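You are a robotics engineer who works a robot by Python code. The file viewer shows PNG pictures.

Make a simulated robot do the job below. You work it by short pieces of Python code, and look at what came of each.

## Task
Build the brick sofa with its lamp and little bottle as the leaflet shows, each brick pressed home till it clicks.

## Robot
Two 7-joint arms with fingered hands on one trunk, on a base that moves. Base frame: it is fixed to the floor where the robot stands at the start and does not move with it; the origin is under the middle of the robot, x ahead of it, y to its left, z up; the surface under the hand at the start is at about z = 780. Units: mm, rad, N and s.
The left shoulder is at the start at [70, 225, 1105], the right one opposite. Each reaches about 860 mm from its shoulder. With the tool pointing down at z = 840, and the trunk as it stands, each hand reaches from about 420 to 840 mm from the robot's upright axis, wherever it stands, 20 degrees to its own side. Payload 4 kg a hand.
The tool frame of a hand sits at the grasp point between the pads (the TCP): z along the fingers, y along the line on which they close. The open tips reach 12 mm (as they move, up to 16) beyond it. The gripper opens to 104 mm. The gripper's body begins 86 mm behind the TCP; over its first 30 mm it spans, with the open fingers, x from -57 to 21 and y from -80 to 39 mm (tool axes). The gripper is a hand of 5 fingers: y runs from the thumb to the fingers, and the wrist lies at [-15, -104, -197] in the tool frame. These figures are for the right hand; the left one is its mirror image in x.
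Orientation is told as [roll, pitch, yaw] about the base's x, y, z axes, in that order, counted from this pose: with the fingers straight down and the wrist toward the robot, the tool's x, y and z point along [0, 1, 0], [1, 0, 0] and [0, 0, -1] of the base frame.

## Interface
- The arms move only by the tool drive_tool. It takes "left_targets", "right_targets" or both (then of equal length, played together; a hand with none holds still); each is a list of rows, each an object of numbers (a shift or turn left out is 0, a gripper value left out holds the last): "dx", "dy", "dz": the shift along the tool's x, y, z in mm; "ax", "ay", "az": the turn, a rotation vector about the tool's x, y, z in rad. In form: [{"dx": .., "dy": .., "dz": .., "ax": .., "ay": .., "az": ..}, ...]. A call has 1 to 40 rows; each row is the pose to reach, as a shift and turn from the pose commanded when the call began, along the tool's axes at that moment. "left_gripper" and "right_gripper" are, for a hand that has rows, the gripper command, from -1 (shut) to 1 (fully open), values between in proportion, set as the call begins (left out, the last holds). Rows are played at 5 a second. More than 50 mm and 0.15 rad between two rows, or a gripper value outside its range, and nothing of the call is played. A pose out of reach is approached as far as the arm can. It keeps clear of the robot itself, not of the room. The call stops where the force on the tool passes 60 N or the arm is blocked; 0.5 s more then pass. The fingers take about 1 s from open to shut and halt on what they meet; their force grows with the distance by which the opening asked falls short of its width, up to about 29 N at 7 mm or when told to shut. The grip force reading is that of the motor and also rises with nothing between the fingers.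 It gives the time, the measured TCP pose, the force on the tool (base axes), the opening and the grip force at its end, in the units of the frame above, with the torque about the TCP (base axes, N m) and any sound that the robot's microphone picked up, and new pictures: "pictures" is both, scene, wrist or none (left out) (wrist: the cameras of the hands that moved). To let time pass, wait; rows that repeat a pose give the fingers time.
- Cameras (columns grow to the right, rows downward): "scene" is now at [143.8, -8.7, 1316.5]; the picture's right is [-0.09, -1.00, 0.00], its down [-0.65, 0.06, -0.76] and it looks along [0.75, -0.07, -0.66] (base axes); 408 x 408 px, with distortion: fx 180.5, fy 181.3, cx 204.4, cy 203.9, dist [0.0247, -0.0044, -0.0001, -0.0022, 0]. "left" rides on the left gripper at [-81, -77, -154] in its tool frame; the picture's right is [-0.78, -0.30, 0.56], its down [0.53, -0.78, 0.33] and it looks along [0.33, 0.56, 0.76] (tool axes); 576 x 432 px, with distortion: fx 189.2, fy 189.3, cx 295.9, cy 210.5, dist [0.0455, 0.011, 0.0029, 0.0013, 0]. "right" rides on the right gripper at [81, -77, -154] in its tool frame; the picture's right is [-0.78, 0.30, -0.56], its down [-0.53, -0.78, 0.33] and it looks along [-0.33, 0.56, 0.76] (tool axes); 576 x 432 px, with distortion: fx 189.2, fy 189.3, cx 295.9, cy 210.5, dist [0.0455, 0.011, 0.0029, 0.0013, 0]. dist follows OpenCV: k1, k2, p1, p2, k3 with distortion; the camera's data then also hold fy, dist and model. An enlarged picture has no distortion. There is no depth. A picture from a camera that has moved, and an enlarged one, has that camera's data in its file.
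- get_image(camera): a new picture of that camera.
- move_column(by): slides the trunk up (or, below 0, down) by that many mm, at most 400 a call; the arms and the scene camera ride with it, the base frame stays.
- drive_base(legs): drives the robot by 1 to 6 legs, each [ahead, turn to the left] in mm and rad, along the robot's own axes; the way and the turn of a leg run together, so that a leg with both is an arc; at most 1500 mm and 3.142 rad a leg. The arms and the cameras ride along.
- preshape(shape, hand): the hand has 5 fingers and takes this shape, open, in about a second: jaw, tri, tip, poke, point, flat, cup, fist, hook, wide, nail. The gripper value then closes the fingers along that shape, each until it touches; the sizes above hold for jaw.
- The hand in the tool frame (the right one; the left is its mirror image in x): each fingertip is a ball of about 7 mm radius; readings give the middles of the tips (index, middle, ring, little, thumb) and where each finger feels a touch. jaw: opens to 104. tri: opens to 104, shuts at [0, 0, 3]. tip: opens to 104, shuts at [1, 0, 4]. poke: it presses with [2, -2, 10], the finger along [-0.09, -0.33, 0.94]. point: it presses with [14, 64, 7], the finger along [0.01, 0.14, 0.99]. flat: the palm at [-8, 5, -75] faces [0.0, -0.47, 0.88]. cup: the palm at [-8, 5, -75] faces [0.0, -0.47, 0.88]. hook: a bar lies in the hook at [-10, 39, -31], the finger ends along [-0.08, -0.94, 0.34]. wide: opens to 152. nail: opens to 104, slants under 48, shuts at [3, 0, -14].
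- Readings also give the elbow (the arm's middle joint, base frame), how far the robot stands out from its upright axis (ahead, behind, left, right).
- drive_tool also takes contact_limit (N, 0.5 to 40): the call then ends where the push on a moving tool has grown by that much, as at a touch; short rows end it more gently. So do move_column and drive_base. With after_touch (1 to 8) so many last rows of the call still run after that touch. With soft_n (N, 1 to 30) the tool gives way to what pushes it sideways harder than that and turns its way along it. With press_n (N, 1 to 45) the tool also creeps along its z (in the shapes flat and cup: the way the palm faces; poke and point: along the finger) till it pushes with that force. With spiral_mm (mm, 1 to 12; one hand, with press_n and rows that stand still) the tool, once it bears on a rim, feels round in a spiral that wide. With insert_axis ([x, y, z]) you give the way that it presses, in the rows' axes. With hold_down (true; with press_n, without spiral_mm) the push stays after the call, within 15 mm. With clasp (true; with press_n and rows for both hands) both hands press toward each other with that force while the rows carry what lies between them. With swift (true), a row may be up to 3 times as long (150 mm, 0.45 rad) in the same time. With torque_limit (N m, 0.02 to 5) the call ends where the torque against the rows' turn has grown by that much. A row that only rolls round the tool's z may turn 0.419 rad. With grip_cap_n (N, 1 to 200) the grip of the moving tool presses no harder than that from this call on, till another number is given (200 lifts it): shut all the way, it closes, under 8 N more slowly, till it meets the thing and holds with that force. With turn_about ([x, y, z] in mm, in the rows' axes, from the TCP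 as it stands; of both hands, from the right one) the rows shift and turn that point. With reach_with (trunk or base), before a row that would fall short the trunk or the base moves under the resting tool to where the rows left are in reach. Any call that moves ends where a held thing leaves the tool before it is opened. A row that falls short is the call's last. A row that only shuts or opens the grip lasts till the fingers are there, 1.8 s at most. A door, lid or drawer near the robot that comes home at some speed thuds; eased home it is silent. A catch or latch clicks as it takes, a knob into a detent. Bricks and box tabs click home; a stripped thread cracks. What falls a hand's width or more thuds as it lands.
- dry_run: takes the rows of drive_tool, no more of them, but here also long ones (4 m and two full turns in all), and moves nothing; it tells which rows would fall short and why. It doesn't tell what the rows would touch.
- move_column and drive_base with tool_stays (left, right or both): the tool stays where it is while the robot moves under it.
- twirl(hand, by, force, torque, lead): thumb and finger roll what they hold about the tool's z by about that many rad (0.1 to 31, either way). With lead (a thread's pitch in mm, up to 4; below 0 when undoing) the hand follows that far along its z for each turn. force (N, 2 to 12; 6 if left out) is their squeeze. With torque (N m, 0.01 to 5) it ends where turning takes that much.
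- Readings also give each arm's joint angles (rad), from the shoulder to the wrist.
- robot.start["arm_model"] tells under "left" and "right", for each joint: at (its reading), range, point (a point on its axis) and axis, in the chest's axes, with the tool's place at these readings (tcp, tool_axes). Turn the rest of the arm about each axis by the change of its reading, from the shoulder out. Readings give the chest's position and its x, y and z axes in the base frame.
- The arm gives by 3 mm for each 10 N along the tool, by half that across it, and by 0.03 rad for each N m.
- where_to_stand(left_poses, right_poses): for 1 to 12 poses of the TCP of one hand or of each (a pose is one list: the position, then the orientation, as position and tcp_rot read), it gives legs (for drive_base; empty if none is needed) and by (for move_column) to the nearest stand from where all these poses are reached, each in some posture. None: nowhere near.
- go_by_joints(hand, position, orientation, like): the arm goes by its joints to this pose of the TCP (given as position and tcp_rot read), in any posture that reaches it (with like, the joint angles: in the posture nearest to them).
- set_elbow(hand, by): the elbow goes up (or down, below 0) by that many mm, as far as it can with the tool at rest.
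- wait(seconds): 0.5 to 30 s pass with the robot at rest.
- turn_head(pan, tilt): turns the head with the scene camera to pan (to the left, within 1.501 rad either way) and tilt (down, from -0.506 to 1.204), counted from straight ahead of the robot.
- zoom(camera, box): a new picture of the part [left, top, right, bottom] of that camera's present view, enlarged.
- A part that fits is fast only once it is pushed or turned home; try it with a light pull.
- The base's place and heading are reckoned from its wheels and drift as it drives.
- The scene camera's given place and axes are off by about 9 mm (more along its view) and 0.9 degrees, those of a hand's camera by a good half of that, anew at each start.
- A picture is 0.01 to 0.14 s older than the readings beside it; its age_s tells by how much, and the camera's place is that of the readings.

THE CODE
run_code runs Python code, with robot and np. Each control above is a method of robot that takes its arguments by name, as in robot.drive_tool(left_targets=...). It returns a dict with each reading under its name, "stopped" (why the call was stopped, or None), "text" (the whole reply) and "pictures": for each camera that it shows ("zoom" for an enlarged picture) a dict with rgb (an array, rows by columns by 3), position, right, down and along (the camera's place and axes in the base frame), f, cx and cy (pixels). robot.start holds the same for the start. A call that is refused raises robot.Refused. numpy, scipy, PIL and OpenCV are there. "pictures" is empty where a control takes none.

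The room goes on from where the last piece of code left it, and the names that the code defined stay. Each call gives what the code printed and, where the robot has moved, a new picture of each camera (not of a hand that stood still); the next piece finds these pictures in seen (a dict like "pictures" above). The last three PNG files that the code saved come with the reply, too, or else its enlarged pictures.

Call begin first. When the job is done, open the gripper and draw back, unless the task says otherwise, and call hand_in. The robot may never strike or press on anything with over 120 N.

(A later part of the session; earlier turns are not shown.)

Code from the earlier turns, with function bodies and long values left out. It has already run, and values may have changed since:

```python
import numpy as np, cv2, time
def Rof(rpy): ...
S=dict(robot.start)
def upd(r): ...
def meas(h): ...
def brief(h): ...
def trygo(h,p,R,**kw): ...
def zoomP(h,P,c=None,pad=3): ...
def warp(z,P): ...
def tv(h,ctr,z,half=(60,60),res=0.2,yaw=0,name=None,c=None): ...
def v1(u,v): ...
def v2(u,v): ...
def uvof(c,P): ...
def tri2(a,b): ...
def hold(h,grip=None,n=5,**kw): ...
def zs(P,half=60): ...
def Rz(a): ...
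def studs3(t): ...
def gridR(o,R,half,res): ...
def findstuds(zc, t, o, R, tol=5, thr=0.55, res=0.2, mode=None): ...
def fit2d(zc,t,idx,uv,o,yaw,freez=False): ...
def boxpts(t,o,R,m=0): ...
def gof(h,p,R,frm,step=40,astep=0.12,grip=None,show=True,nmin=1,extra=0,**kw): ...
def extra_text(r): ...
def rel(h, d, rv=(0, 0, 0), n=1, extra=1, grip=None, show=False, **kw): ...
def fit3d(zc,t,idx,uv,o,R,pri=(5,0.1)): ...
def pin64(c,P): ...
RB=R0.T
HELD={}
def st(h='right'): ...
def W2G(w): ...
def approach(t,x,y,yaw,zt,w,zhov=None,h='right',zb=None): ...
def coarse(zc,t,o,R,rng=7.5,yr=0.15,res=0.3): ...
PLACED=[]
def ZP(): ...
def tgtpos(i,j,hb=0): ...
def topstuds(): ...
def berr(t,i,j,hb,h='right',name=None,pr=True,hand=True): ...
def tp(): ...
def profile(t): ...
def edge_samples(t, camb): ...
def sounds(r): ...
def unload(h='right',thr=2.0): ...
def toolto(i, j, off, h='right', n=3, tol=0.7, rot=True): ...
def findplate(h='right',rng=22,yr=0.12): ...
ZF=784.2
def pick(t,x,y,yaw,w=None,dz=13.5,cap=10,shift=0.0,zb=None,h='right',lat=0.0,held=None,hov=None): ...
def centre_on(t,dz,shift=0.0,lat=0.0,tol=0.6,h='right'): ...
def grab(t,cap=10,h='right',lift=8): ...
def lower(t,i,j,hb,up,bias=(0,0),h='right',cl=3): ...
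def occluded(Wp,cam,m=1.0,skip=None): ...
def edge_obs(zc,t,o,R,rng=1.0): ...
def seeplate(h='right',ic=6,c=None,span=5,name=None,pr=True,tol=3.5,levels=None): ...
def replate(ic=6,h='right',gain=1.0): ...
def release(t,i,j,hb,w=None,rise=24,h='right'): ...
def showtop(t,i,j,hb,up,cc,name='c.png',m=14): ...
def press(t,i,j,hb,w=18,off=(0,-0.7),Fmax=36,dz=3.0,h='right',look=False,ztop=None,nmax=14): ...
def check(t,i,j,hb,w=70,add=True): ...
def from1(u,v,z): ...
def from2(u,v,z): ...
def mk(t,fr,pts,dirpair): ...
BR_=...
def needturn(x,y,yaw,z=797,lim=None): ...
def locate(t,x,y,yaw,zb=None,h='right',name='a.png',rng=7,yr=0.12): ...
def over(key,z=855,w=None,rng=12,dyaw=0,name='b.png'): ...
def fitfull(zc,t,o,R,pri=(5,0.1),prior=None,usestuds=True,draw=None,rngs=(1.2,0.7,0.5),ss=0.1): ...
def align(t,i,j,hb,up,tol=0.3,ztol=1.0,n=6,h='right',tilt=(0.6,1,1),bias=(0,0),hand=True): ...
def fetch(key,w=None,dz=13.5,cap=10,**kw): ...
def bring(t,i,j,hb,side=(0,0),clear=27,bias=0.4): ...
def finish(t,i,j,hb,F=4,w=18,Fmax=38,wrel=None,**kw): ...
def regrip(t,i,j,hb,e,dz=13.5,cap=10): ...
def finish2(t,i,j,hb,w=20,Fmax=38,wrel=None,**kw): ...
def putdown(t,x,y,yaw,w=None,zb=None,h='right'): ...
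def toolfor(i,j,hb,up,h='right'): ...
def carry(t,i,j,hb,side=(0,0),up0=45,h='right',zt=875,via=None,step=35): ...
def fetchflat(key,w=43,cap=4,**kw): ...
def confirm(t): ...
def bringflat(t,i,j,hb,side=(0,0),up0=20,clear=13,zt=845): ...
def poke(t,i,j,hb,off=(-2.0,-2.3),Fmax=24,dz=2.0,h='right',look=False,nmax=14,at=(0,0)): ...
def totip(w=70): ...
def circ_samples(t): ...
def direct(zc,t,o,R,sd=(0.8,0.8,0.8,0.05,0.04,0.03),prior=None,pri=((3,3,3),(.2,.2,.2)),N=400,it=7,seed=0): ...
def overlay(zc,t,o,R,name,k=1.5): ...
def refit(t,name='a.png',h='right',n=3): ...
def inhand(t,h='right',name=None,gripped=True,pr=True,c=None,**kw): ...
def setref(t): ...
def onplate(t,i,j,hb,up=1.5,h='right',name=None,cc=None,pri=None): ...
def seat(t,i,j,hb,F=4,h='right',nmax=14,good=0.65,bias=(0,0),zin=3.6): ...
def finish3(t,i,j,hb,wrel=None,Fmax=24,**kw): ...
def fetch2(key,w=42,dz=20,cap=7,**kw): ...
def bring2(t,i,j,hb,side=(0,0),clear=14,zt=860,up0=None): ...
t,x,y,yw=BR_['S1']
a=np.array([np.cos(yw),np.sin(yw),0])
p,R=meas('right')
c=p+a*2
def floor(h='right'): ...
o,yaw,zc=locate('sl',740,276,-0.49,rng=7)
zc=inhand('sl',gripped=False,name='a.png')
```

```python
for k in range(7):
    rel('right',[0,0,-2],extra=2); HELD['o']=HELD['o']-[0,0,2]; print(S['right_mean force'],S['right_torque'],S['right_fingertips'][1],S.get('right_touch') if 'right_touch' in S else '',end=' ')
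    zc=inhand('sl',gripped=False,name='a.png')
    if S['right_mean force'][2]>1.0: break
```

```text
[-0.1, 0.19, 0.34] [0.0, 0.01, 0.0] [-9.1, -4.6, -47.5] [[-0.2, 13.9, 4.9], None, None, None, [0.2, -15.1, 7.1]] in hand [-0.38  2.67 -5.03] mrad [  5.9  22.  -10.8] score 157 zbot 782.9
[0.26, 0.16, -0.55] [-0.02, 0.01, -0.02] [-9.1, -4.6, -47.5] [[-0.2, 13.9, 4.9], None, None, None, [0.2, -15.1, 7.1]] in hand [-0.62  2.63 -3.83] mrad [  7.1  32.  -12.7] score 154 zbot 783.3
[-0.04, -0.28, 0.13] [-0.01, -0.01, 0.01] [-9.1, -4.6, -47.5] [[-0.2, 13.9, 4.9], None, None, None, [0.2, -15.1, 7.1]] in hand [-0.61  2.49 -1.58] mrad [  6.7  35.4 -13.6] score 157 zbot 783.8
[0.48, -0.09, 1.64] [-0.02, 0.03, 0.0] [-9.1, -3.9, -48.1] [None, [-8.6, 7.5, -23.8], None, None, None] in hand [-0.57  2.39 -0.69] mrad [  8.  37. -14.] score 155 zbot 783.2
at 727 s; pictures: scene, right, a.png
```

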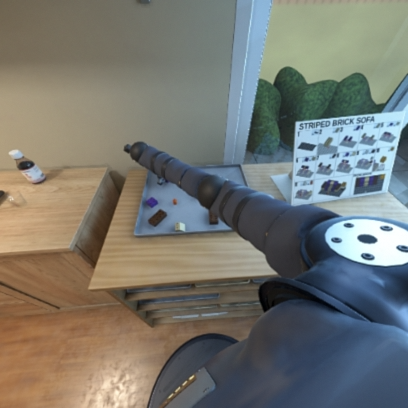

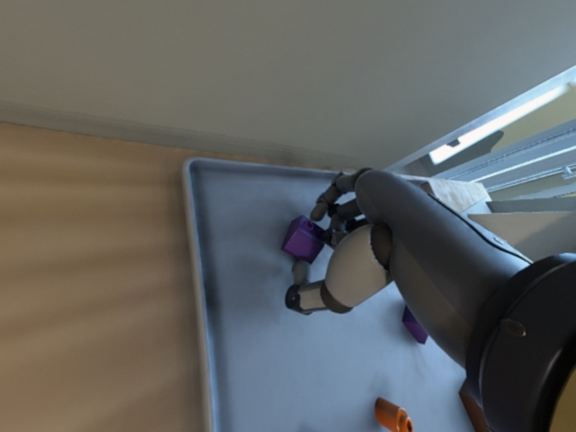

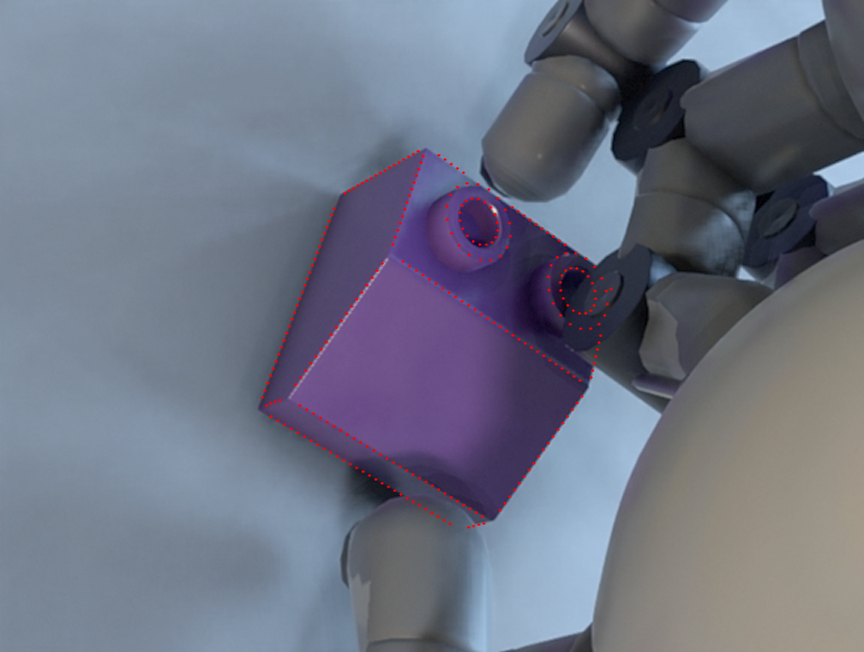

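```python
t,x,y,yw=BR_['S1']; a=np.array([np.cos(yw),np.sin(yw),0]); l=np.array([-a[1],a[0],0])
rel('right',[0,0,3],extra=0); rel('right',-l*9.3,n=2,extra=2); HELD['o']=HELD['o']+[9.3,0,3]; HELD['R']=RB.copy(); inhand('sl',gripped=False)
for k in range(8):
    rel('right',[0,0,-1.6],extra=2); HELD['o']=HELD['o']-[0,0,1.6]; HELD['R']=RB.copy(); print(S['right_mean force'],S['right_torque'],end=' ')
    zc=inhand('sl',gripped=False,name='b.png')
    if S['right_mean force'][2]>1.0: break
r=hold('right',None,2); extra_text(r)
```

```text
in hand [ 0.34 10.89 -3.2 ] mrad [ 0.8  5.1 -2.3] score 156 zbot 783.2
[0.04, -0.47, -0.48] [0.03, 0.02, 0.01] in hand [ 0.06 10.9  -0.67] mrad [ 1.7 18.3 -4. ] score 156 zbot 783.6
[0.25, -0.25, 0.28] [0.01, 0.02, 0.02] in hand [ 0.1  10.8   0.61] mrad [ 2.3 19.6 -4. ] score 157 zbot 783.9
[-0.06, -0.02, -0.12] [0.0, 0.01, 0.0] in hand [ 0.17 10.68  1.69] mrad [ 2.5 20.  -4.7] score 156 zbot 783.5
[-0.07, 0.04, -0.15] [-0.01, 0.0, -0.01] in hand [-0.29 11.67  3.47] mrad [ 3.4 18.6 -5. ] score 157 zbot 783.0
[-0.02, 0.44, 0.09] [0.01, -0.02, -0.01] in hand [ 0.17 12.    5.32] mrad [ 2.6 18.8 -3.8] score 155 zbot 783.3
[0.24, -0.19, 1.14] [0.04, -0.02, 0.01] in hand [ 0.21 11.87  6.18] mrad [ 2.2 19.2 -3.5] score 154 zbot 783.9
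right_mean force: [-0.42, 0.12, 0.48]
right_fingertips: [[0.8, 29.1, -14.0], [-8.8, -4.6, -47.1], [-25.1, -7.1, -55.6], [-36.1, -8.8, -61.8], [1.3, -29.1, -15.2]]
right_touch: [[4.7, 25.1, -7.0], -, -, -, -]
at 734 s; pictures: scene, right, b.png
```

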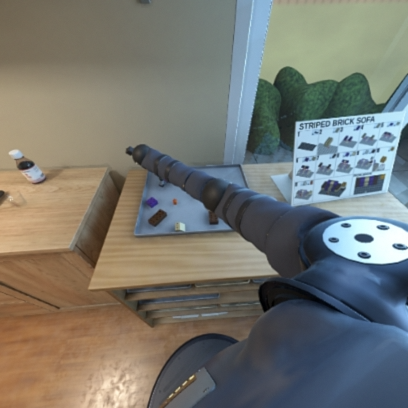

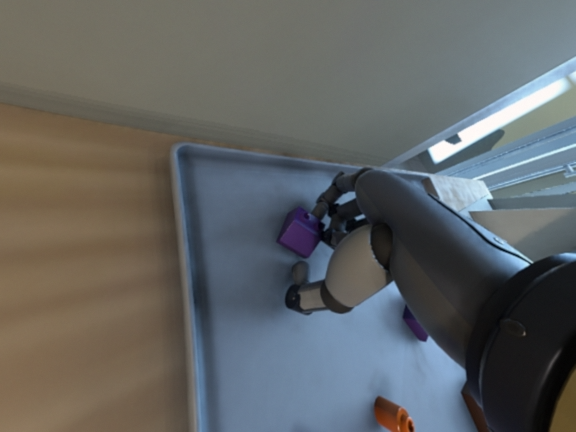

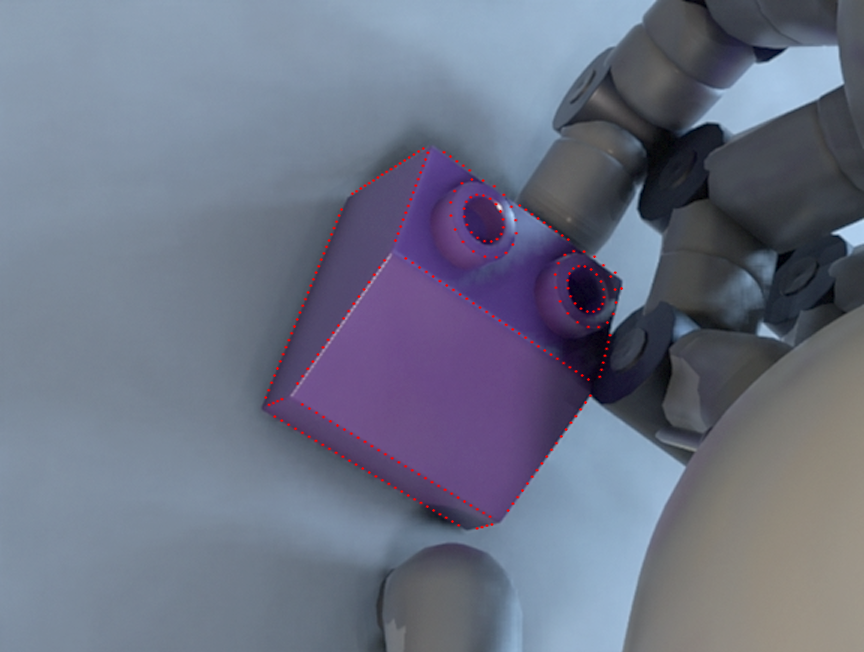

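```python
r=hold('right',-1,4,grip_cap_n=4); st(); extra_text(r); zc=inhand('sl',name='b.png')
r=rel('right',[0,0,4],n=2,extra=2); st(); extra_text(r); zc=inhand('sl',name='a.png')
r=hold('right',None,8); st(); zc=inhand('sl',name='a.png')
```

```text
t 735.5 z 777.7 F [0.2, 0.4, 0.9] T [0.0, 0.04, -0.03] w 26.6 g 4.4 tips [[1.6, 19.8, -14.1], [-8.9, -4.3, -54.2], [2.5, -21.6, -15.2]] 
right_mean force: [-0.02, -0.01, 0.81]
right_fingertips: [[1.6, 19.8, -14.1], [-8.9, -4.3, -54.2], [-25.3, -6.7, -60.4], [-36.1, -7.6, -66.0], [2.5, -21.6, -15.2]]
right_touch: [[1.9, 14.9, -12.9], -, -, -, [0.3, -17.5, -10.9]]
in hand [-0.86 11.82  6.07] mrad [  6.5  38.2 -12.6] score 150 zbot 784.0
t 736.4 z 780.1 F [0.1, -0.1, 0.5] T [0.01, -0.01, 0.01] w 26.1 g 3.8 tips [[3.0, 19.2, -12.3], [-9.1, -2.8, -55.9], [2.5, -21.6, -15.2]] 
right_mean force: [0.28, 0.1, -0.1]
right_fingertips: [[3.0, 19.2, -12.3], [-9.1, -2.8, -55.9], [-24.5, -6.4, -62.1], [-36.6, -6.5, -68.2], [2.5, -21.6, -15.2]]
right_touch: [[2.3, 15.1, -12.4], -, -, -, [1.1, -17.3, -12.1]]
in hand [-0.65 11.7   5.34] mrad [-3.5 26.8 -5.3] score 139 zbot 785.4
t 738.1 z 780.2 F [-0.2, 0.0, 0.1] T [-0.01, 0.01, 0.02] w 26.1 g 4.1 tips [[3.0, 19.2, -12.3], [-9.1, -2.8, -55.9], [2.5, -21.6, -15.2]] 
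in hand [-0.64 11.69  5.28] mrad [-3.1 27.1 -6.1] score 141 zbot 785.4
at 738 s; pictures: scene, right, b.png, a.png
```

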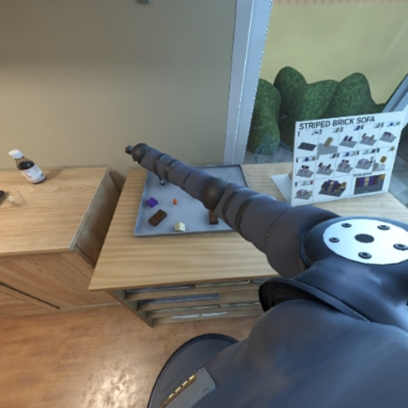

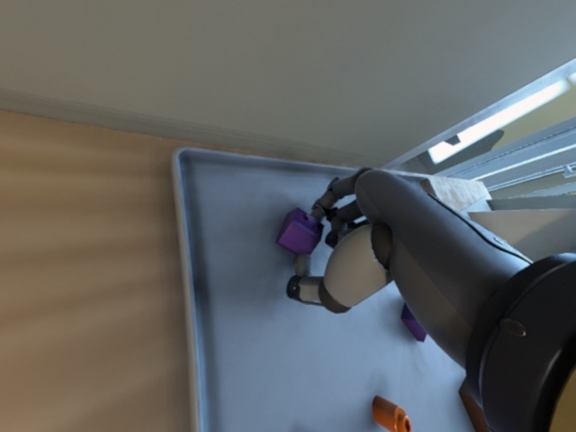

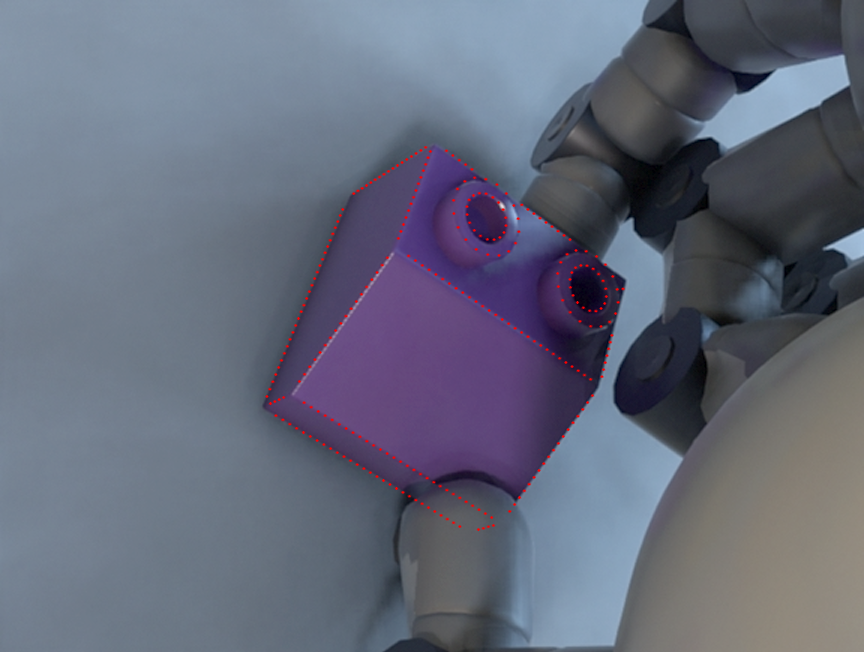

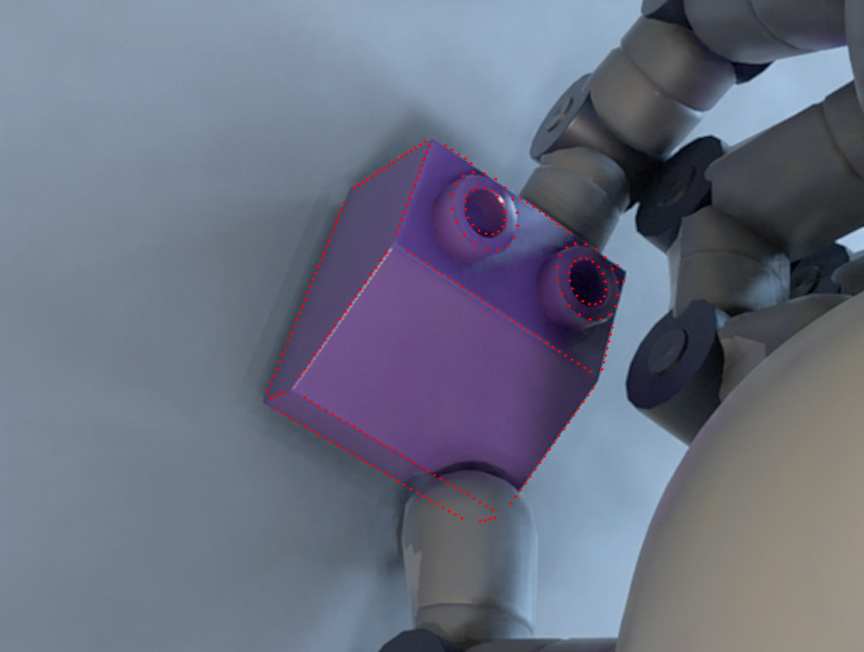

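```python
confirm('sl')
putdown('sl',700,205,0.05,w=43); BR_['S1']=['sl',700,205,0.05]
rel('right',[0,0,20],n=1); totip(44)
o,yaw,zc=locate(*BR_['S1'],name='b.png'); BR_['S1']=['sl',o[0],o[1],yaw]
```

```text
in hand [-0.62 11.77  5.29] mrad [-0.4 26.2 -3.6] score 154 zbot 793.7
t 744.6 z 777.7 F [-0.1, -0.4, -0.6] T [-0.01, 0.0, 0.02] w 26.7 g 4.2 tips [[1.7, 20.2, -14.6], [-9.1, -2.8, -55.9], [2.5, -23.3, -14.9]] stopped in row 5 (right hand): the force on the tool changed by as much as was asked; the commanded pose now lies on the row's line, as far along as the tool got
in hand [-0.58 12.13  5.68] mrad [  9.7   8.2 -26.7] score 141 zbot 783.3
located [696.22 206.9  784.2 ] yaw 0.022 n 2 minsc 1.29 rms 0.01
at 751 s; pictures: scene, right, b.png
```

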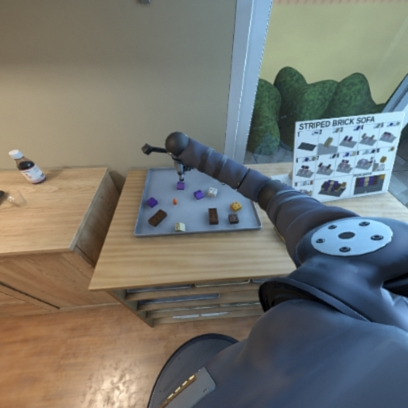

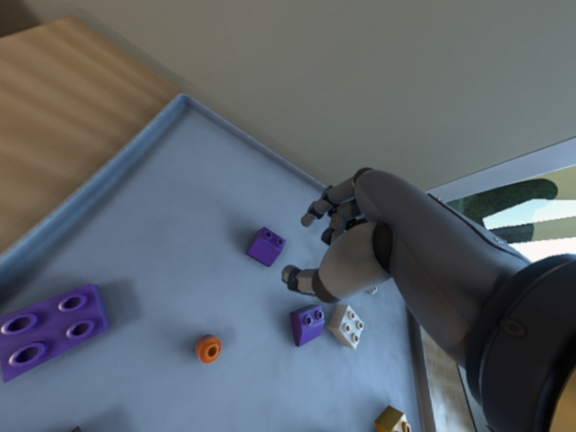

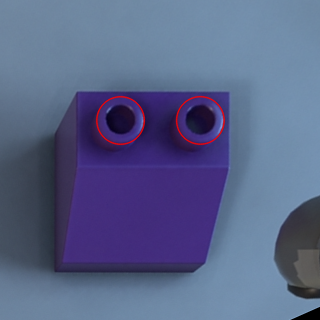

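```python
trygo('right',[600,200,885],Rof([0,0,0.5]),step=35)
r=upd(robot.drive_base(legs=[[0,-0.4]])); print(S['robot x, y, heading'],S['stopped']); brief('right')
upd(robot.turn_head(pan=-0.35,tilt=0.85))
BR_['Q2'][3]+=np.pi/2
fetch2('Q2',w=42)
bring2('22',6.5,5.5,19.2,(1,-1),clear=26,zt=870)
e,rv,cc=seat('22',6.5,5.5,19.2,F=2.5)
```

```text
right t 752.0 pos [600.6, 199.4, 886.8] rot [-0.002, -0.002, 0.498] F [0.1, -0.1, -0.7] T [0.02, 0.0, 0.02] w 43.6 g 0.1 stop None
[0.5, 4.0, 0.414] None
right t 753.9 pos [630.8, -45.3, 886.3] rot [0.001, 0.003, 0.111] F [-0.2, 0.2, -0.2] T [0.04, 0.0, -0.01] w 43.6 g 0.0 stop None
located [589.76 300.77 784.2 ] yaw 0.943 n 4 minsc 1.34 rms 0.02
  shift from the map [ 0.15 -2.31] -0.022 q [1.068, 0.084, -0.922, 1.176, 0.684, -1.216, 0.262]
located [589.75 300.76 784.2 ] yaw 0.943 n 4 minsc 1.36 rms 0.02
located [589.55 301.3  784.2 ] yaw 0.943 n 4 minsc 1.26 rms 0.03
located [589.26 300.95 784.2 ] yaw 0.942 n 4 minsc 1.27 rms 0.04
right t 762.2 pos [589.2, 302.2, 805.9] rot [-0.002, 0.001, 0.942] F [-0.3, 0.4, 0.3] T [-0.02, 0.01, 0.01] w 41.5 g 0.1 stop None
in hand [  0.69  -0.34 -21.76] mrad [ 0.3 -5.8 -4.4] score 179 zbot 783.7
in hand [  0.57  -0.33 -19.28] mrad [ -0.5 -10.   -0.9] score 184 zbot 783.4
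t 764.8 z 802.4 F [0.4, 0.3, -0.1] T [-0.01, 0.02, 0.0] w 25.4 g 7.0 tips [[-0.4, 19.4, 4.2], [-7.8, -2.7, -56.0], [-0.5, -22.8, 3.3]] 
in hand [ -0.64  -0.9  -19.61] mrad [10.4 -2.5  0.5] score 155 zbot 783.3
t 765.8 z 808.4 F [0.7, 0.1, -1.0] T [-0.03, 0.03, 0.02] w 25.4 g 7.4 tips [[-0.4, 19.4, 4.2], [-8.1, -1.9, -59.0], [-0.5, -22.8, 3.3]] 
in hand [ -0.7   -0.94 -19.56] mrad [ 7.9 -0.8 -1.7] score 150 zbot 788.7
in hand [ -0.69  -0.95 -19.59] mrad [ 8.2 -0.5 -1.7] score 152 zbot 788.5
plate now 510.7 -276.3 yaw 0.3941 (dz -0.2, n 66)
t 774.6 z 861.1 F [-0.7, 0.3, -0.4] T [-0.01, -0.01, -0.01] w 26.5 g 6.9 tips [[0.6, 19.4, 4.2], [-8.1, -1.9, -59.0], [0.0, -22.5, 3.6]] 
refit [ -1.15  -0.8  -19.62] mrad [7.7 9.7 2.4] score 171.3
refit [ -1.15  -0.8  -19.62] mrad [7.7 9.7 2.4] score 171.4
[0.262, 1.983, -0.827, 2.129, 1.061, -0.349, 0.826] [261.6, -469.0, 1245.4]
  brick-target (fwd,left,up) [ 1.32 -1.49 36.11] mrad [-1.6  3.2  5.5] | tool [ 553.06 -267.85  861.33]
  brick-target (fwd,left,up) [ 1.27 -3.73 25.74] mrad [-0.8  4.3 -3.1] | tool [ 553.91 -269.95  850.95]
  brick-target (fwd,left,up) [ 1.   -2.64 25.64] mrad [-0.9  3.9 -2.8] | tool [ 553.23 -269.05  850.86]
  brick-target (fwd,left,up) [ 2.37 -1.63 26.14] mrad [-1.2  5.1 -3. ] | tool [ 554.13 -267.58  851.36]
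  brick-target (fwd,left,up) [ 2.29 -1.63 26.23] mrad [-2.3  7.1 -1.6] | tool [ 554.13 -267.58  851.37]
t 778.5 z 831.0 F [-0.3, 0.0, 0.8] T [0.0, 0.0, -0.01] w 26.5 g 6.9 tips [[0.6, 19.4, 4.2], [-8.1, -1.9, -59.0], [0.0, -22.5, 3.6]] 
  brick-target (fwd,left,up) [ 1.98 -1.39  7.11] mrad [1.5 7.5 6.5] | tool [ 553.87 -267.58  832.14]
  brick-target (fwd,left,up) [ 0.43 -1.46  4.93] mrad [-3.4  8.5 -3.2] | tool [ 552.42 -268.12  830.  ]
  brick-target (fwd,left,up) [ 0.58 -1.3   5.79] mrad [-2.8  8.5 -2.4] | tool [ 552.5  -267.92  830.87]
  brick-target (fwd,left,up) [ 0.91 -0.47  6.7 ] mrad [-3.8  8.9 -2.9] | tool [ 552.48 -267.    831.79]
t 780.6 z 832.5 F [0.2, -0.3, 0.6] T [-0.01, -0.01, 0.02] w 26.5 g 7.0 tips [[0.6, 19.4, 4.2], [-8.1, -1.9, -59.0], [0.0, -22.5, 3.6]] 
  brick-target (fwd,left,up) [ 0.94 -0.46  6.69] mrad [-3.4  8.  -2.9] | tool [ 552.48 -267.    831.78]
  F [ 0.14  0.48 -0.34]   brick-target (fwd,left,up) [ 0.13 -0.12  6.56] mrad [-3.5  7.9 -3. ] | tool [ 551.6  -266.99  831.66]
  F [-0.06  0.04 -0.25]   brick-target (fwd,left,up) [-0.17 -1.27  5.36] mrad [-4.4  8.9 -2.9] | tool [ 551.77 -268.15  830.45]
  F [ 0.29 -0.45 -0.09]   brick-target (fwd,left,up) [0.45 0.17 5.25] mrad [-11.1   9.2   0.7] | tool [ 551.75 -266.37  830.31]
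  F [ 0.2  -0.56 -0.13]   brick-target (fwd,left,up) [-0.12  0.12  4.3 ] mrad [-8.3  7.1  2.2] | tool [ 551.14 -266.65  829.31]
  F [ 0.54 -0.53  0.03]   brick-target (fwd,left,up) [ 0.26 -0.14  3.17] mrad [-25.    3.4  -2.5] | tool [ 551.56 -266.73  828.18]
  F [ 0.51 -0.58  2.58]   brick-target (fwd,left,up) [ 0.19 -0.21  2.98] mrad [-22.1   6.2  -8.2] | tool [ 551.58 -266.85  828.03]
at 785 s; pictures: scene, right, left, a.png, b.png
```

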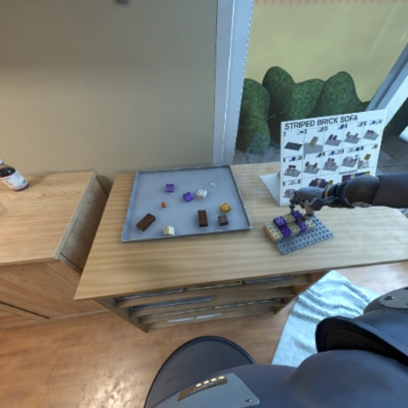

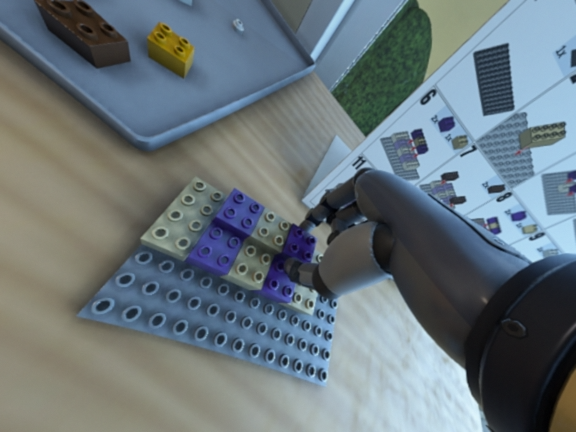

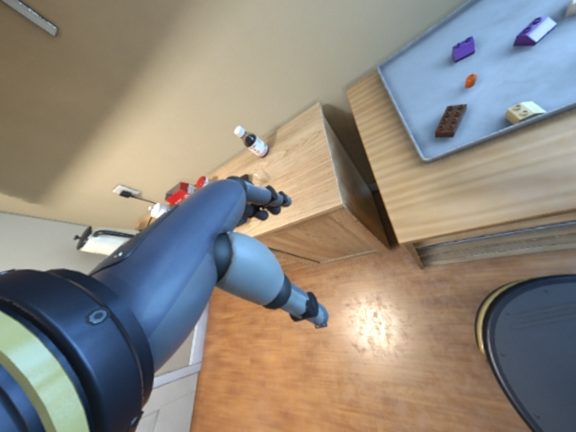

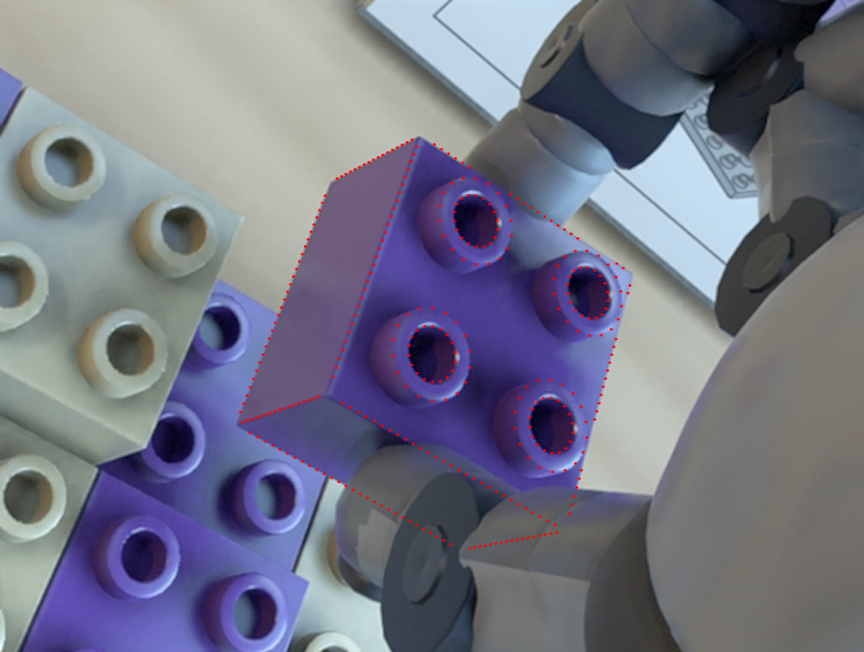

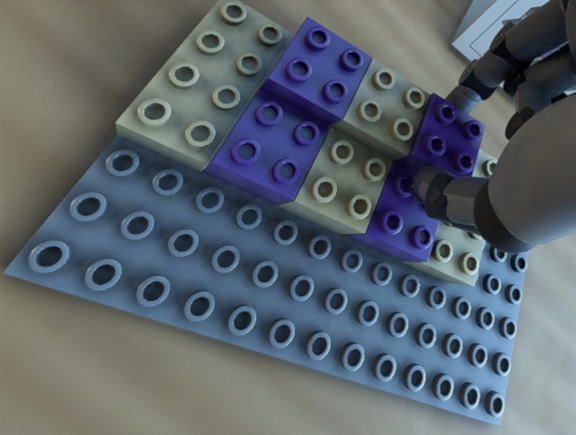

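```python
ok=finish3('22',6.5,5.5,19.2,wrel=39)
```

```text
t 786.3 z 827.5 F [0.0, 0.2, 0.8] T [0.04, -0.01, 0.0] w 39.0 g 0.1 tips [[-0.3, 26.1, 3.5], [-9.3, -3.8, -48.5], [1.0, -27.2, 3.4]] 
  on plate (fwd,left,up) [ 0.03 -0.09  3.27] mrad [-26.3  12.8   1.9] score 130
  tool err [-0.17  0.18 -0.75]
  F [0.01 0.95 3.53] T [0.06, -0.02, 0.03] tip [1.5, -0.1, 2.4] 
  F [-0.29  0.88  7.76] T [0.03, -0.01, -0.03] tip [1.5, -0.1, 2.4] 
  F [-0.18  1.12  8.91] T [0.04, -0.05, -0.01] tip [2.0, 1.2, 3.2] 
  F [-0.82  1.94  9.41] T [0.09, 0.01, -0.02] tip [3.2, -1.1, 2.2] 
   SOUND: ['heard: click']
  F [-0.59 -0.15 10.98] T [0.06, 0.05, 0.04] tip [3.1, -1.3, 2.0] 
CLICK
plate now 512.3 -275.9 yaw 0.4075 (dz 0.2, n 60)
  on plate (fwd,left,up) [ 0.04  0.06 -0.26] mrad [6.7 0.7 3.8] score 123
at 801 s; pictures: scene, right, a.png
```

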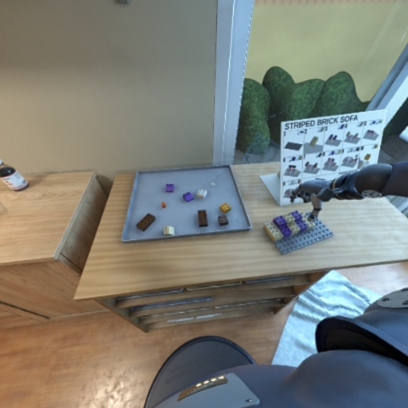

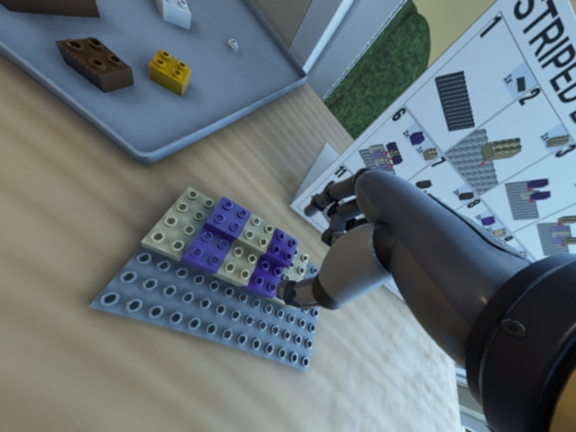

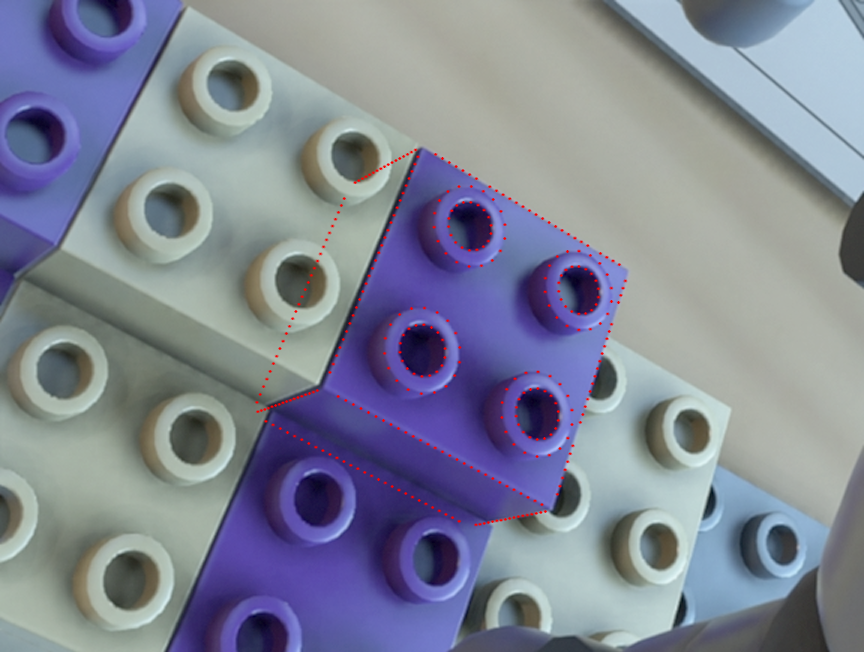

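```python
def fetch24(key,w=76,dz=14.5,cap=10,**kw):
    t='24'; over(key,w=w); pick(*BR_[key],w=w,dz=dz,**kw); centre_on(t,dz,kw.get('shift',0),kw.get('lat',0))
    hold('right',-1,3,grip_cap_n=cap); st()
    rel('right',[0,0,8],n=2,extra=2); st(); inhand(t,name='a.png'); z0=HELD['o'].copy()
    hold('right',None,5); inhand(t,name='a.png')
    assert S['right_grip_force']>cap*0.6 and HELD['o'][2]<19.5 and np.linalg.norm(HELD['o']-z0)<1.0
fetch24('brnB',dz=13.5)
bring2('24',0.5,4.5,19.2,(0,1),clear=26,zt=870)
e,rv,cc=seat('24',0.5,4.5,19.2,F=3.5)
```

```text
located [515.89 258.71 784.2 ] yaw -0.487 n 8 minsc 1.09 rms 0.05
  shift from the map [-1.19 -1.03] -0.010 q [1.4, -0.054, -1.573, 1.225, 0.86, -1.88, 2.098]
located [515.9 258.7 784.2] yaw -0.487 n 8 minsc 1.07 rms 0.05
located [516.05 258.92 784.2 ] yaw -0.483 n 8 minsc 1.13 rms 0.07
right t 810.8 pos [515.3, 258.6, 797.4] rot [0.002, 0.002, -0.485] F [0.0, 0.3, 0.1] T [-0.02, -0.01, 0.02] w 76.1 g 0.2 stop None
in hand [  1.08  -0.46 -14.72] mrad [ 2.7 -3.8  3.3] score 279 zbot 783.0
in hand [ -0.28   0.01 -12.84] mrad [-0.6 -4.3  0.9] score 277 zbot 783.9
t 813.4 z 796.5 F [-0.6, 0.7, -0.3] T [0.01, -0.02, 0.01] w 59.0 g 10.2 tips [[-0.4, 37.6, 4.0], [-8.3, -3.3, -56.2], [0.0, -35.9, 3.3]] 
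t 814.3 z 804.8 F [-1.0, -0.3, 0.3] T [0.04, 0.01, 0.01] w 58.9 g 10.0 tips [[-0.4, 37.6, 4.0], [-8.0, -3.0, -57.6], [0.0, -35.9, 3.3]] 
in hand [  0.84  -0.44 -12.58] mrad [-0.9  4.   3.9] score 273 zbot 791.8
in hand [  0.82  -0.44 -12.56] mrad [-0.4  5.   4. ] score 273 zbot 791.9
plate now 512.6 -276.0 yaw 0.4078 (dz -0.1, n 24)
t 821.8 z 854.6 F [-0.5, 0.4, -0.6] T [0.0, -0.02, -0.01] w 58.8 g 9.9 tips [[-0.4, 37.6, 4.0], [-8.0, -3.0, -57.6], [1.1, -36.6, 2.6]] 
refit [  0.67   0.22 -11.89] mrad [ -1.9  11.5 -17.5] score 291.7
refit [  0.68   0.22 -11.9 ] mrad [ -2.   11.3 -17.5] score 291.7
[1.703, 1.775, -2.0, 2.4, 0.836, -0.909, 0.871] [240.1, -495.8, 1112.7]
  brick-target (fwd,left,up) [-0.46  1.54 36.15] mrad [ -2.8   4.2 -20.8] | tool [ 498.17 -184.96  853.51]
  brick-target (fwd,left,up) [-0.4   1.48 26.61] mrad [-1.6  4.6 -2.7] | tool [ 498.26 -185.02  843.97]
  brick-target (fwd,left,up) [-0.37  1.22 26.16] mrad [-4.2  0.2  6. ] | tool [ 498.28 -184.99  843.78]
t 823.9 z 824.9 F [1.2, 1.1, 0.2] T [-0.02, 0.04, -0.02] w 58.7 g 9.7 tips [[-0.4, 37.6, 4.0], [-8.0, -3.0, -57.6], [-0.2, -36.0, 2.7]] 
  brick-target (fwd,left,up) [0.75 0.71 6.97] mrad [-8.   2.8  4.2] | tool [ 499.59 -184.98  824.47]
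  brick-target (fwd,left,up) [0.36 0.8  6.26] mrad [ 2.2 14.9 12.7] | tool [ 499.4  -184.76  823.23]
  brick-target (fwd,left,up) [-0.49  1.08  5.98] mrad [-3.6  7.4 12.8] | tool [ 498.46 -184.64  822.74]
  brick-target (fwd,left,up) [-0.44  0.03  4.88] mrad [-0.1  1.4 -6.4] | tool [ 498.88 -185.96  822.13]
t 826.3 z 822.1 F [-0.4, -0.3, 0.9] T [-0.07, 0.04, -0.04] w 58.4 g 10.0 tips [[-0.4, 37.6, 4.0], [-8.0, -3.0, -57.6], [0.1, -36.0, 3.2]] 
  brick-target (fwd,left,up) [-0.47  0.08  4.95] mrad [ 0.5 -0.7 -5.3] | tool [ 498.87 -185.96  822.17]
  F [-0.05 -0.2   1.26]   brick-target (fwd,left,up) [-0.94  0.65  4.49] mrad [ 4.   3.5 -5. ] | tool [ 498.43 -185.71  821.45]
  F [-0.42  0.48  0.4 ]   [plate moved to 513.9 -277.1 yaw 0.3998]
  brick-target (fwd,left,up) [-0.94  0.67  4.6 ] mrad [ 6.9  2.4 -5.8] | tool [ 500.44 -186.85  821.69]
  F [-0.02  0.69  0.11]   brick-target (fwd,left,up) [-0.95  0.64  4.61] mrad [ 6.9  2.  -5.6] | tool [ 500.46 -186.9   821.71]
  F [-0.82 -0.06  1.57]   [plate moved to 515.1 -278.5 yaw 0.3942]
  brick-target (fwd,left,up) [-0.87  0.65  4.51] mrad [ 9.5  3.3 -5.3] | tool [ 502.31 -188.21  821.63]
  F [-0.7   0.55  0.64]   brick-target (fwd,left,up) [-0.9   0.64  4.59] mrad [10.9  1.6 -5.6] | tool [ 502.26 -188.28  821.71]
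  F [-0.23 -0.14 -0.2 ]   brick-target (fwd,left,up) [-1.3   0.88  4.8 ] mrad [ 7.6 10.5 -8.1] | tool [ 502.26 -188.18  821.4 ]
  F [-0.42  0.16 -0.02]   brick-target (fwd,left,up) [-1.25  0.79  4.74] mrad [ 8.4  8.5 -7.7] | tool [ 505.27 -188.94  821.48]
  F [-0.35 -0.6  -0.04]   brick-target (fwd,left,up) [-1.08  0.7   4.65] mrad [ 9.   2.9 -6.7] | tool [ 505.28 -189.16  821.65]
  F [-0.42  0.2   0.36]   brick-target (fwd,left,up) [-1.14  0.74  4.59] mrad [  9.2   9.4 -12. ] | tool [ 505.4  -189.01  821.27]
  F [-0.94  0.77  1.48]   [plate moved to 522.9 -277.1 yaw 0.4197]
  brick-target (fwd,left,up) [-1.21  0.58  4.57] mrad [ 8.5 11.3 -9.6] | tool [ 508.04 -187.73  821.09]
  F [-0.61  0.17  0.67]   brick-target (fwd,left,up) [-1.06  0.75  4.55] mrad [13.7  9.5 -7.6] | tool [ 508.12 -187.56  821.27]
  F [-0.52  0.14  1.76]   [plate moved to 525.9 -278.2 yaw 0.4229]
  brick-target (fwd,left,up) [-0.59  0.45  4.11] mrad [14.8  1.7 -3.4] | tool [ 510.64 -188.59  821.27]
  F [-0.81 -0.05  1.2 ]   brick-target (fwd,left,up) [-0.54  0.46  4.2 ] mrad [16.7 -1.1 -2.8] | tool [ 510.67 -188.4   821.6 ]
  F [-0.53  0.27  1.66]   brick-target (fwd,left,up) [-1.23  0.78  4.67] mrad [14.3 10.3 -7.3] | tool [ 510.44 -188.17  821.11]
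at 836 s; pictures: scene, right, a.png, b.png
```

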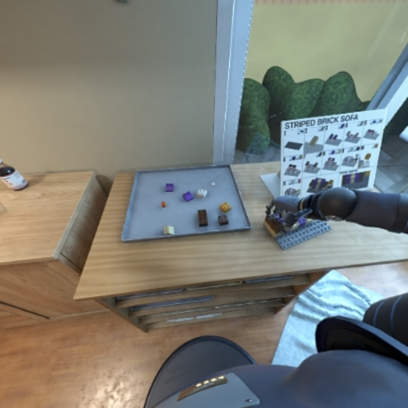

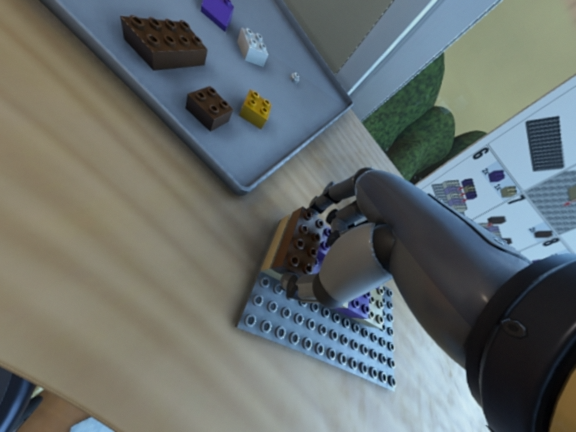

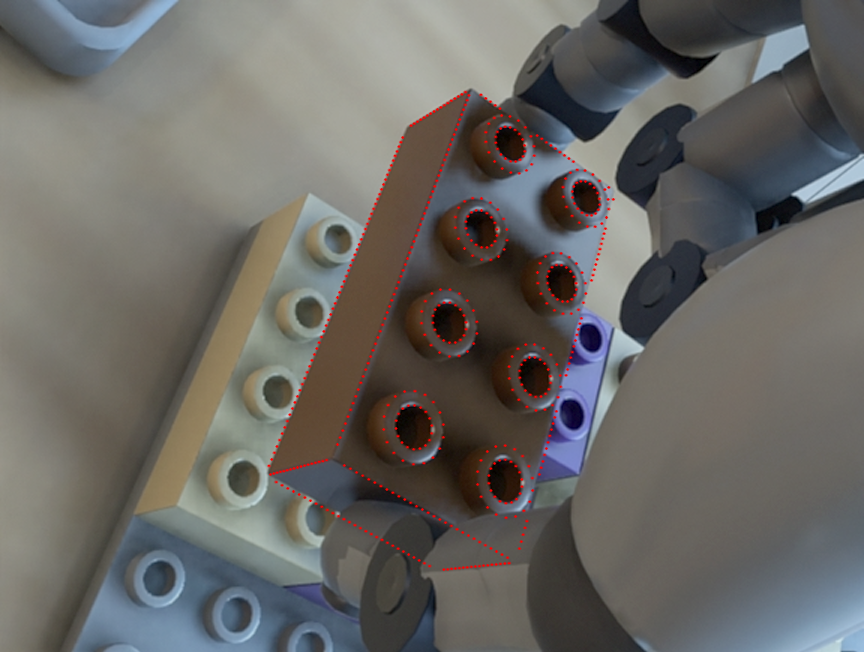

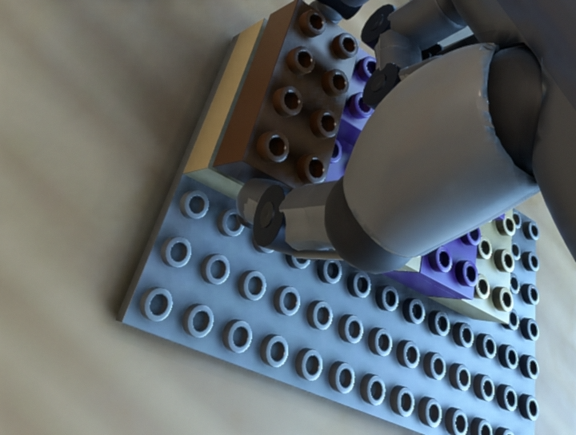

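```python
rel('right',[0,0,-1.2],extra=2); print(S['right_mean force'])
e,rv,cc=release('24',0.5,4.5,19.2)
showtop('24',0.5,4.5,19.2,2.9,cc)
```

```text
[0.22, -0.91, 2.64]
t 838.6 z 819.8 F [0.1, 0.7, -0.4] T [-0.01, 0.01, 0.02] w 71.2 g 0.1 tips [[-0.7, 43.5, 3.8], [-7.5, -3.8, -48.2], [0.4, -44.5, 2.7]] 
  on plate (fwd,left,up) [ 0.23 -0.02  3.22] mrad [ 5.3 -9.8  3.9] score 298
at 840 s; pictures: scene, right, a.png, c.png
```

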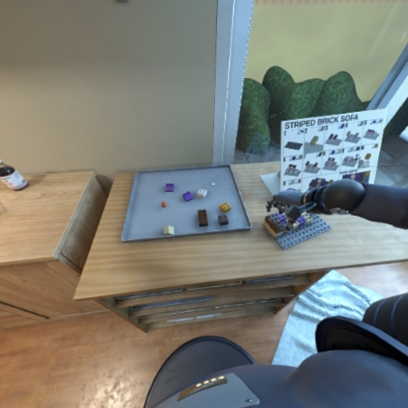

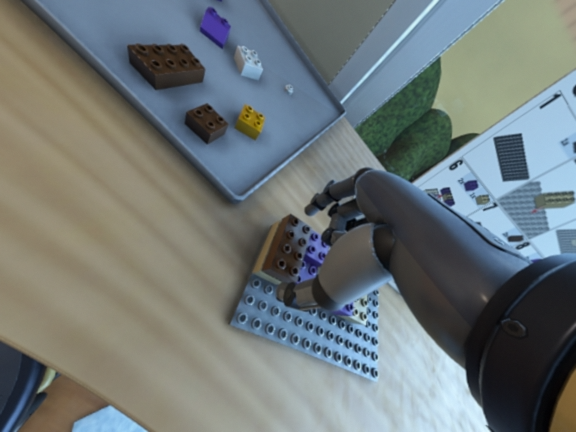

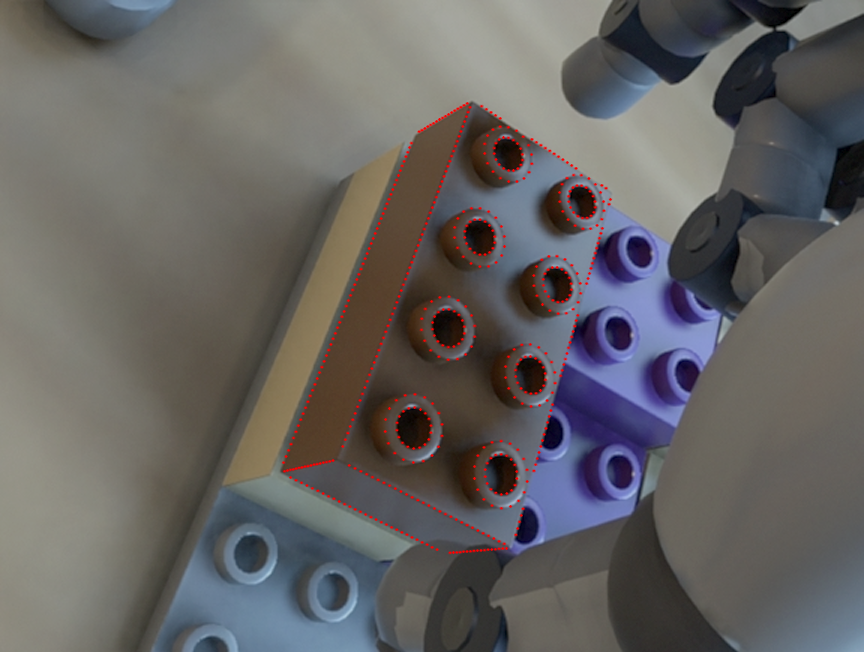

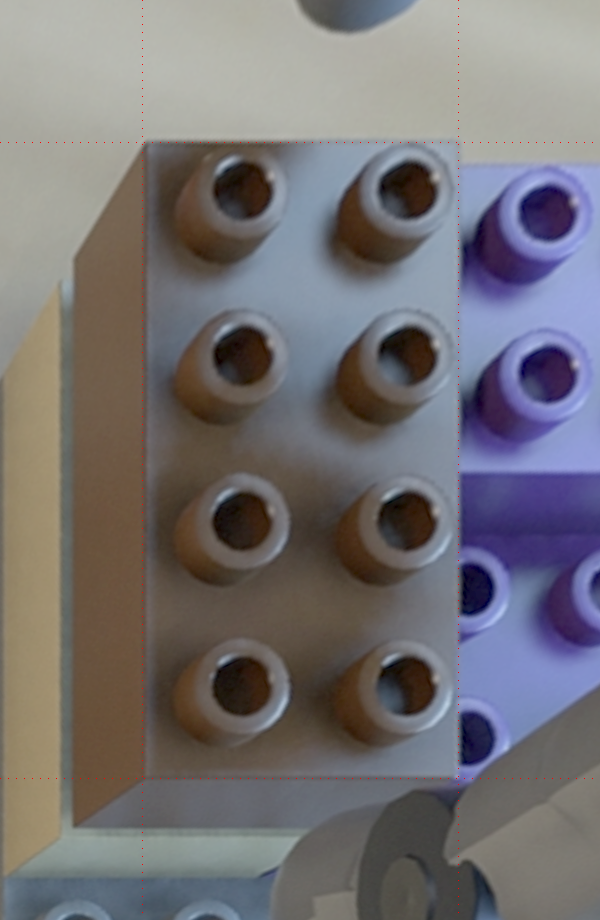

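```python
ok=press('24',0.5,4.5,19.2,w=20,Fmax=40); e,rv,cc=check('24',0.5,4.5,19.2)
if ok: PLACED.append(('24',0.5,4.5,19.2))
```

```text
[plate moved to 531.8 -277.7 yaw 0.4620]
  tool err [-0.45 -0.74 -0.36]
  F [0.74 0.18 0.35] T [-0.03, 0.0, 0.0] tips [[-0.2, 17.1, 3.8], [0.1, -17.5, 2.7]] 
  F [ 1.1  -0.06  6.13] T [0.06, -0.08, 0.02] tips [[0.2, 16.5, 4.0], [0.1, -17.5, 2.7]] 
  F [ 0.66  0.83 10.5 ] T [-0.05, 0.1, 0.0] tips [[0.2, 16.5, 4.0], [0.1, -17.5, 2.7]] 
  F [ 0.19  0.17 17.74] T [0.01, 0.04, 0.0] tips [[0.2, 16.5, 4.0], [0.1, -17.5, 2.7]] 
  F [-0.56 -0.41 17.5 ] T [0.05, -0.08, -0.01] tips [[-0.2, 15.2, 3.6], [0.0, -17.7, 2.6]] 
   SOUND: ['heard: click']
  F [-1.61 -0.62 21.95] T [-0.04, 0.12, -0.05] tips [[0.9, 11.0, 0.9], [-0.1, -11.4, 0.8]] 
CLICK
plate now 530.4 -278.1 yaw 0.4632 (dz 0.4, n 21)
  on plate (fwd,left,up) [ 0.54 -0.49 -0.67] mrad [ -8.2 -11.1   3.7] score 217
at 854 s; pictures: scene, right, a.png
```

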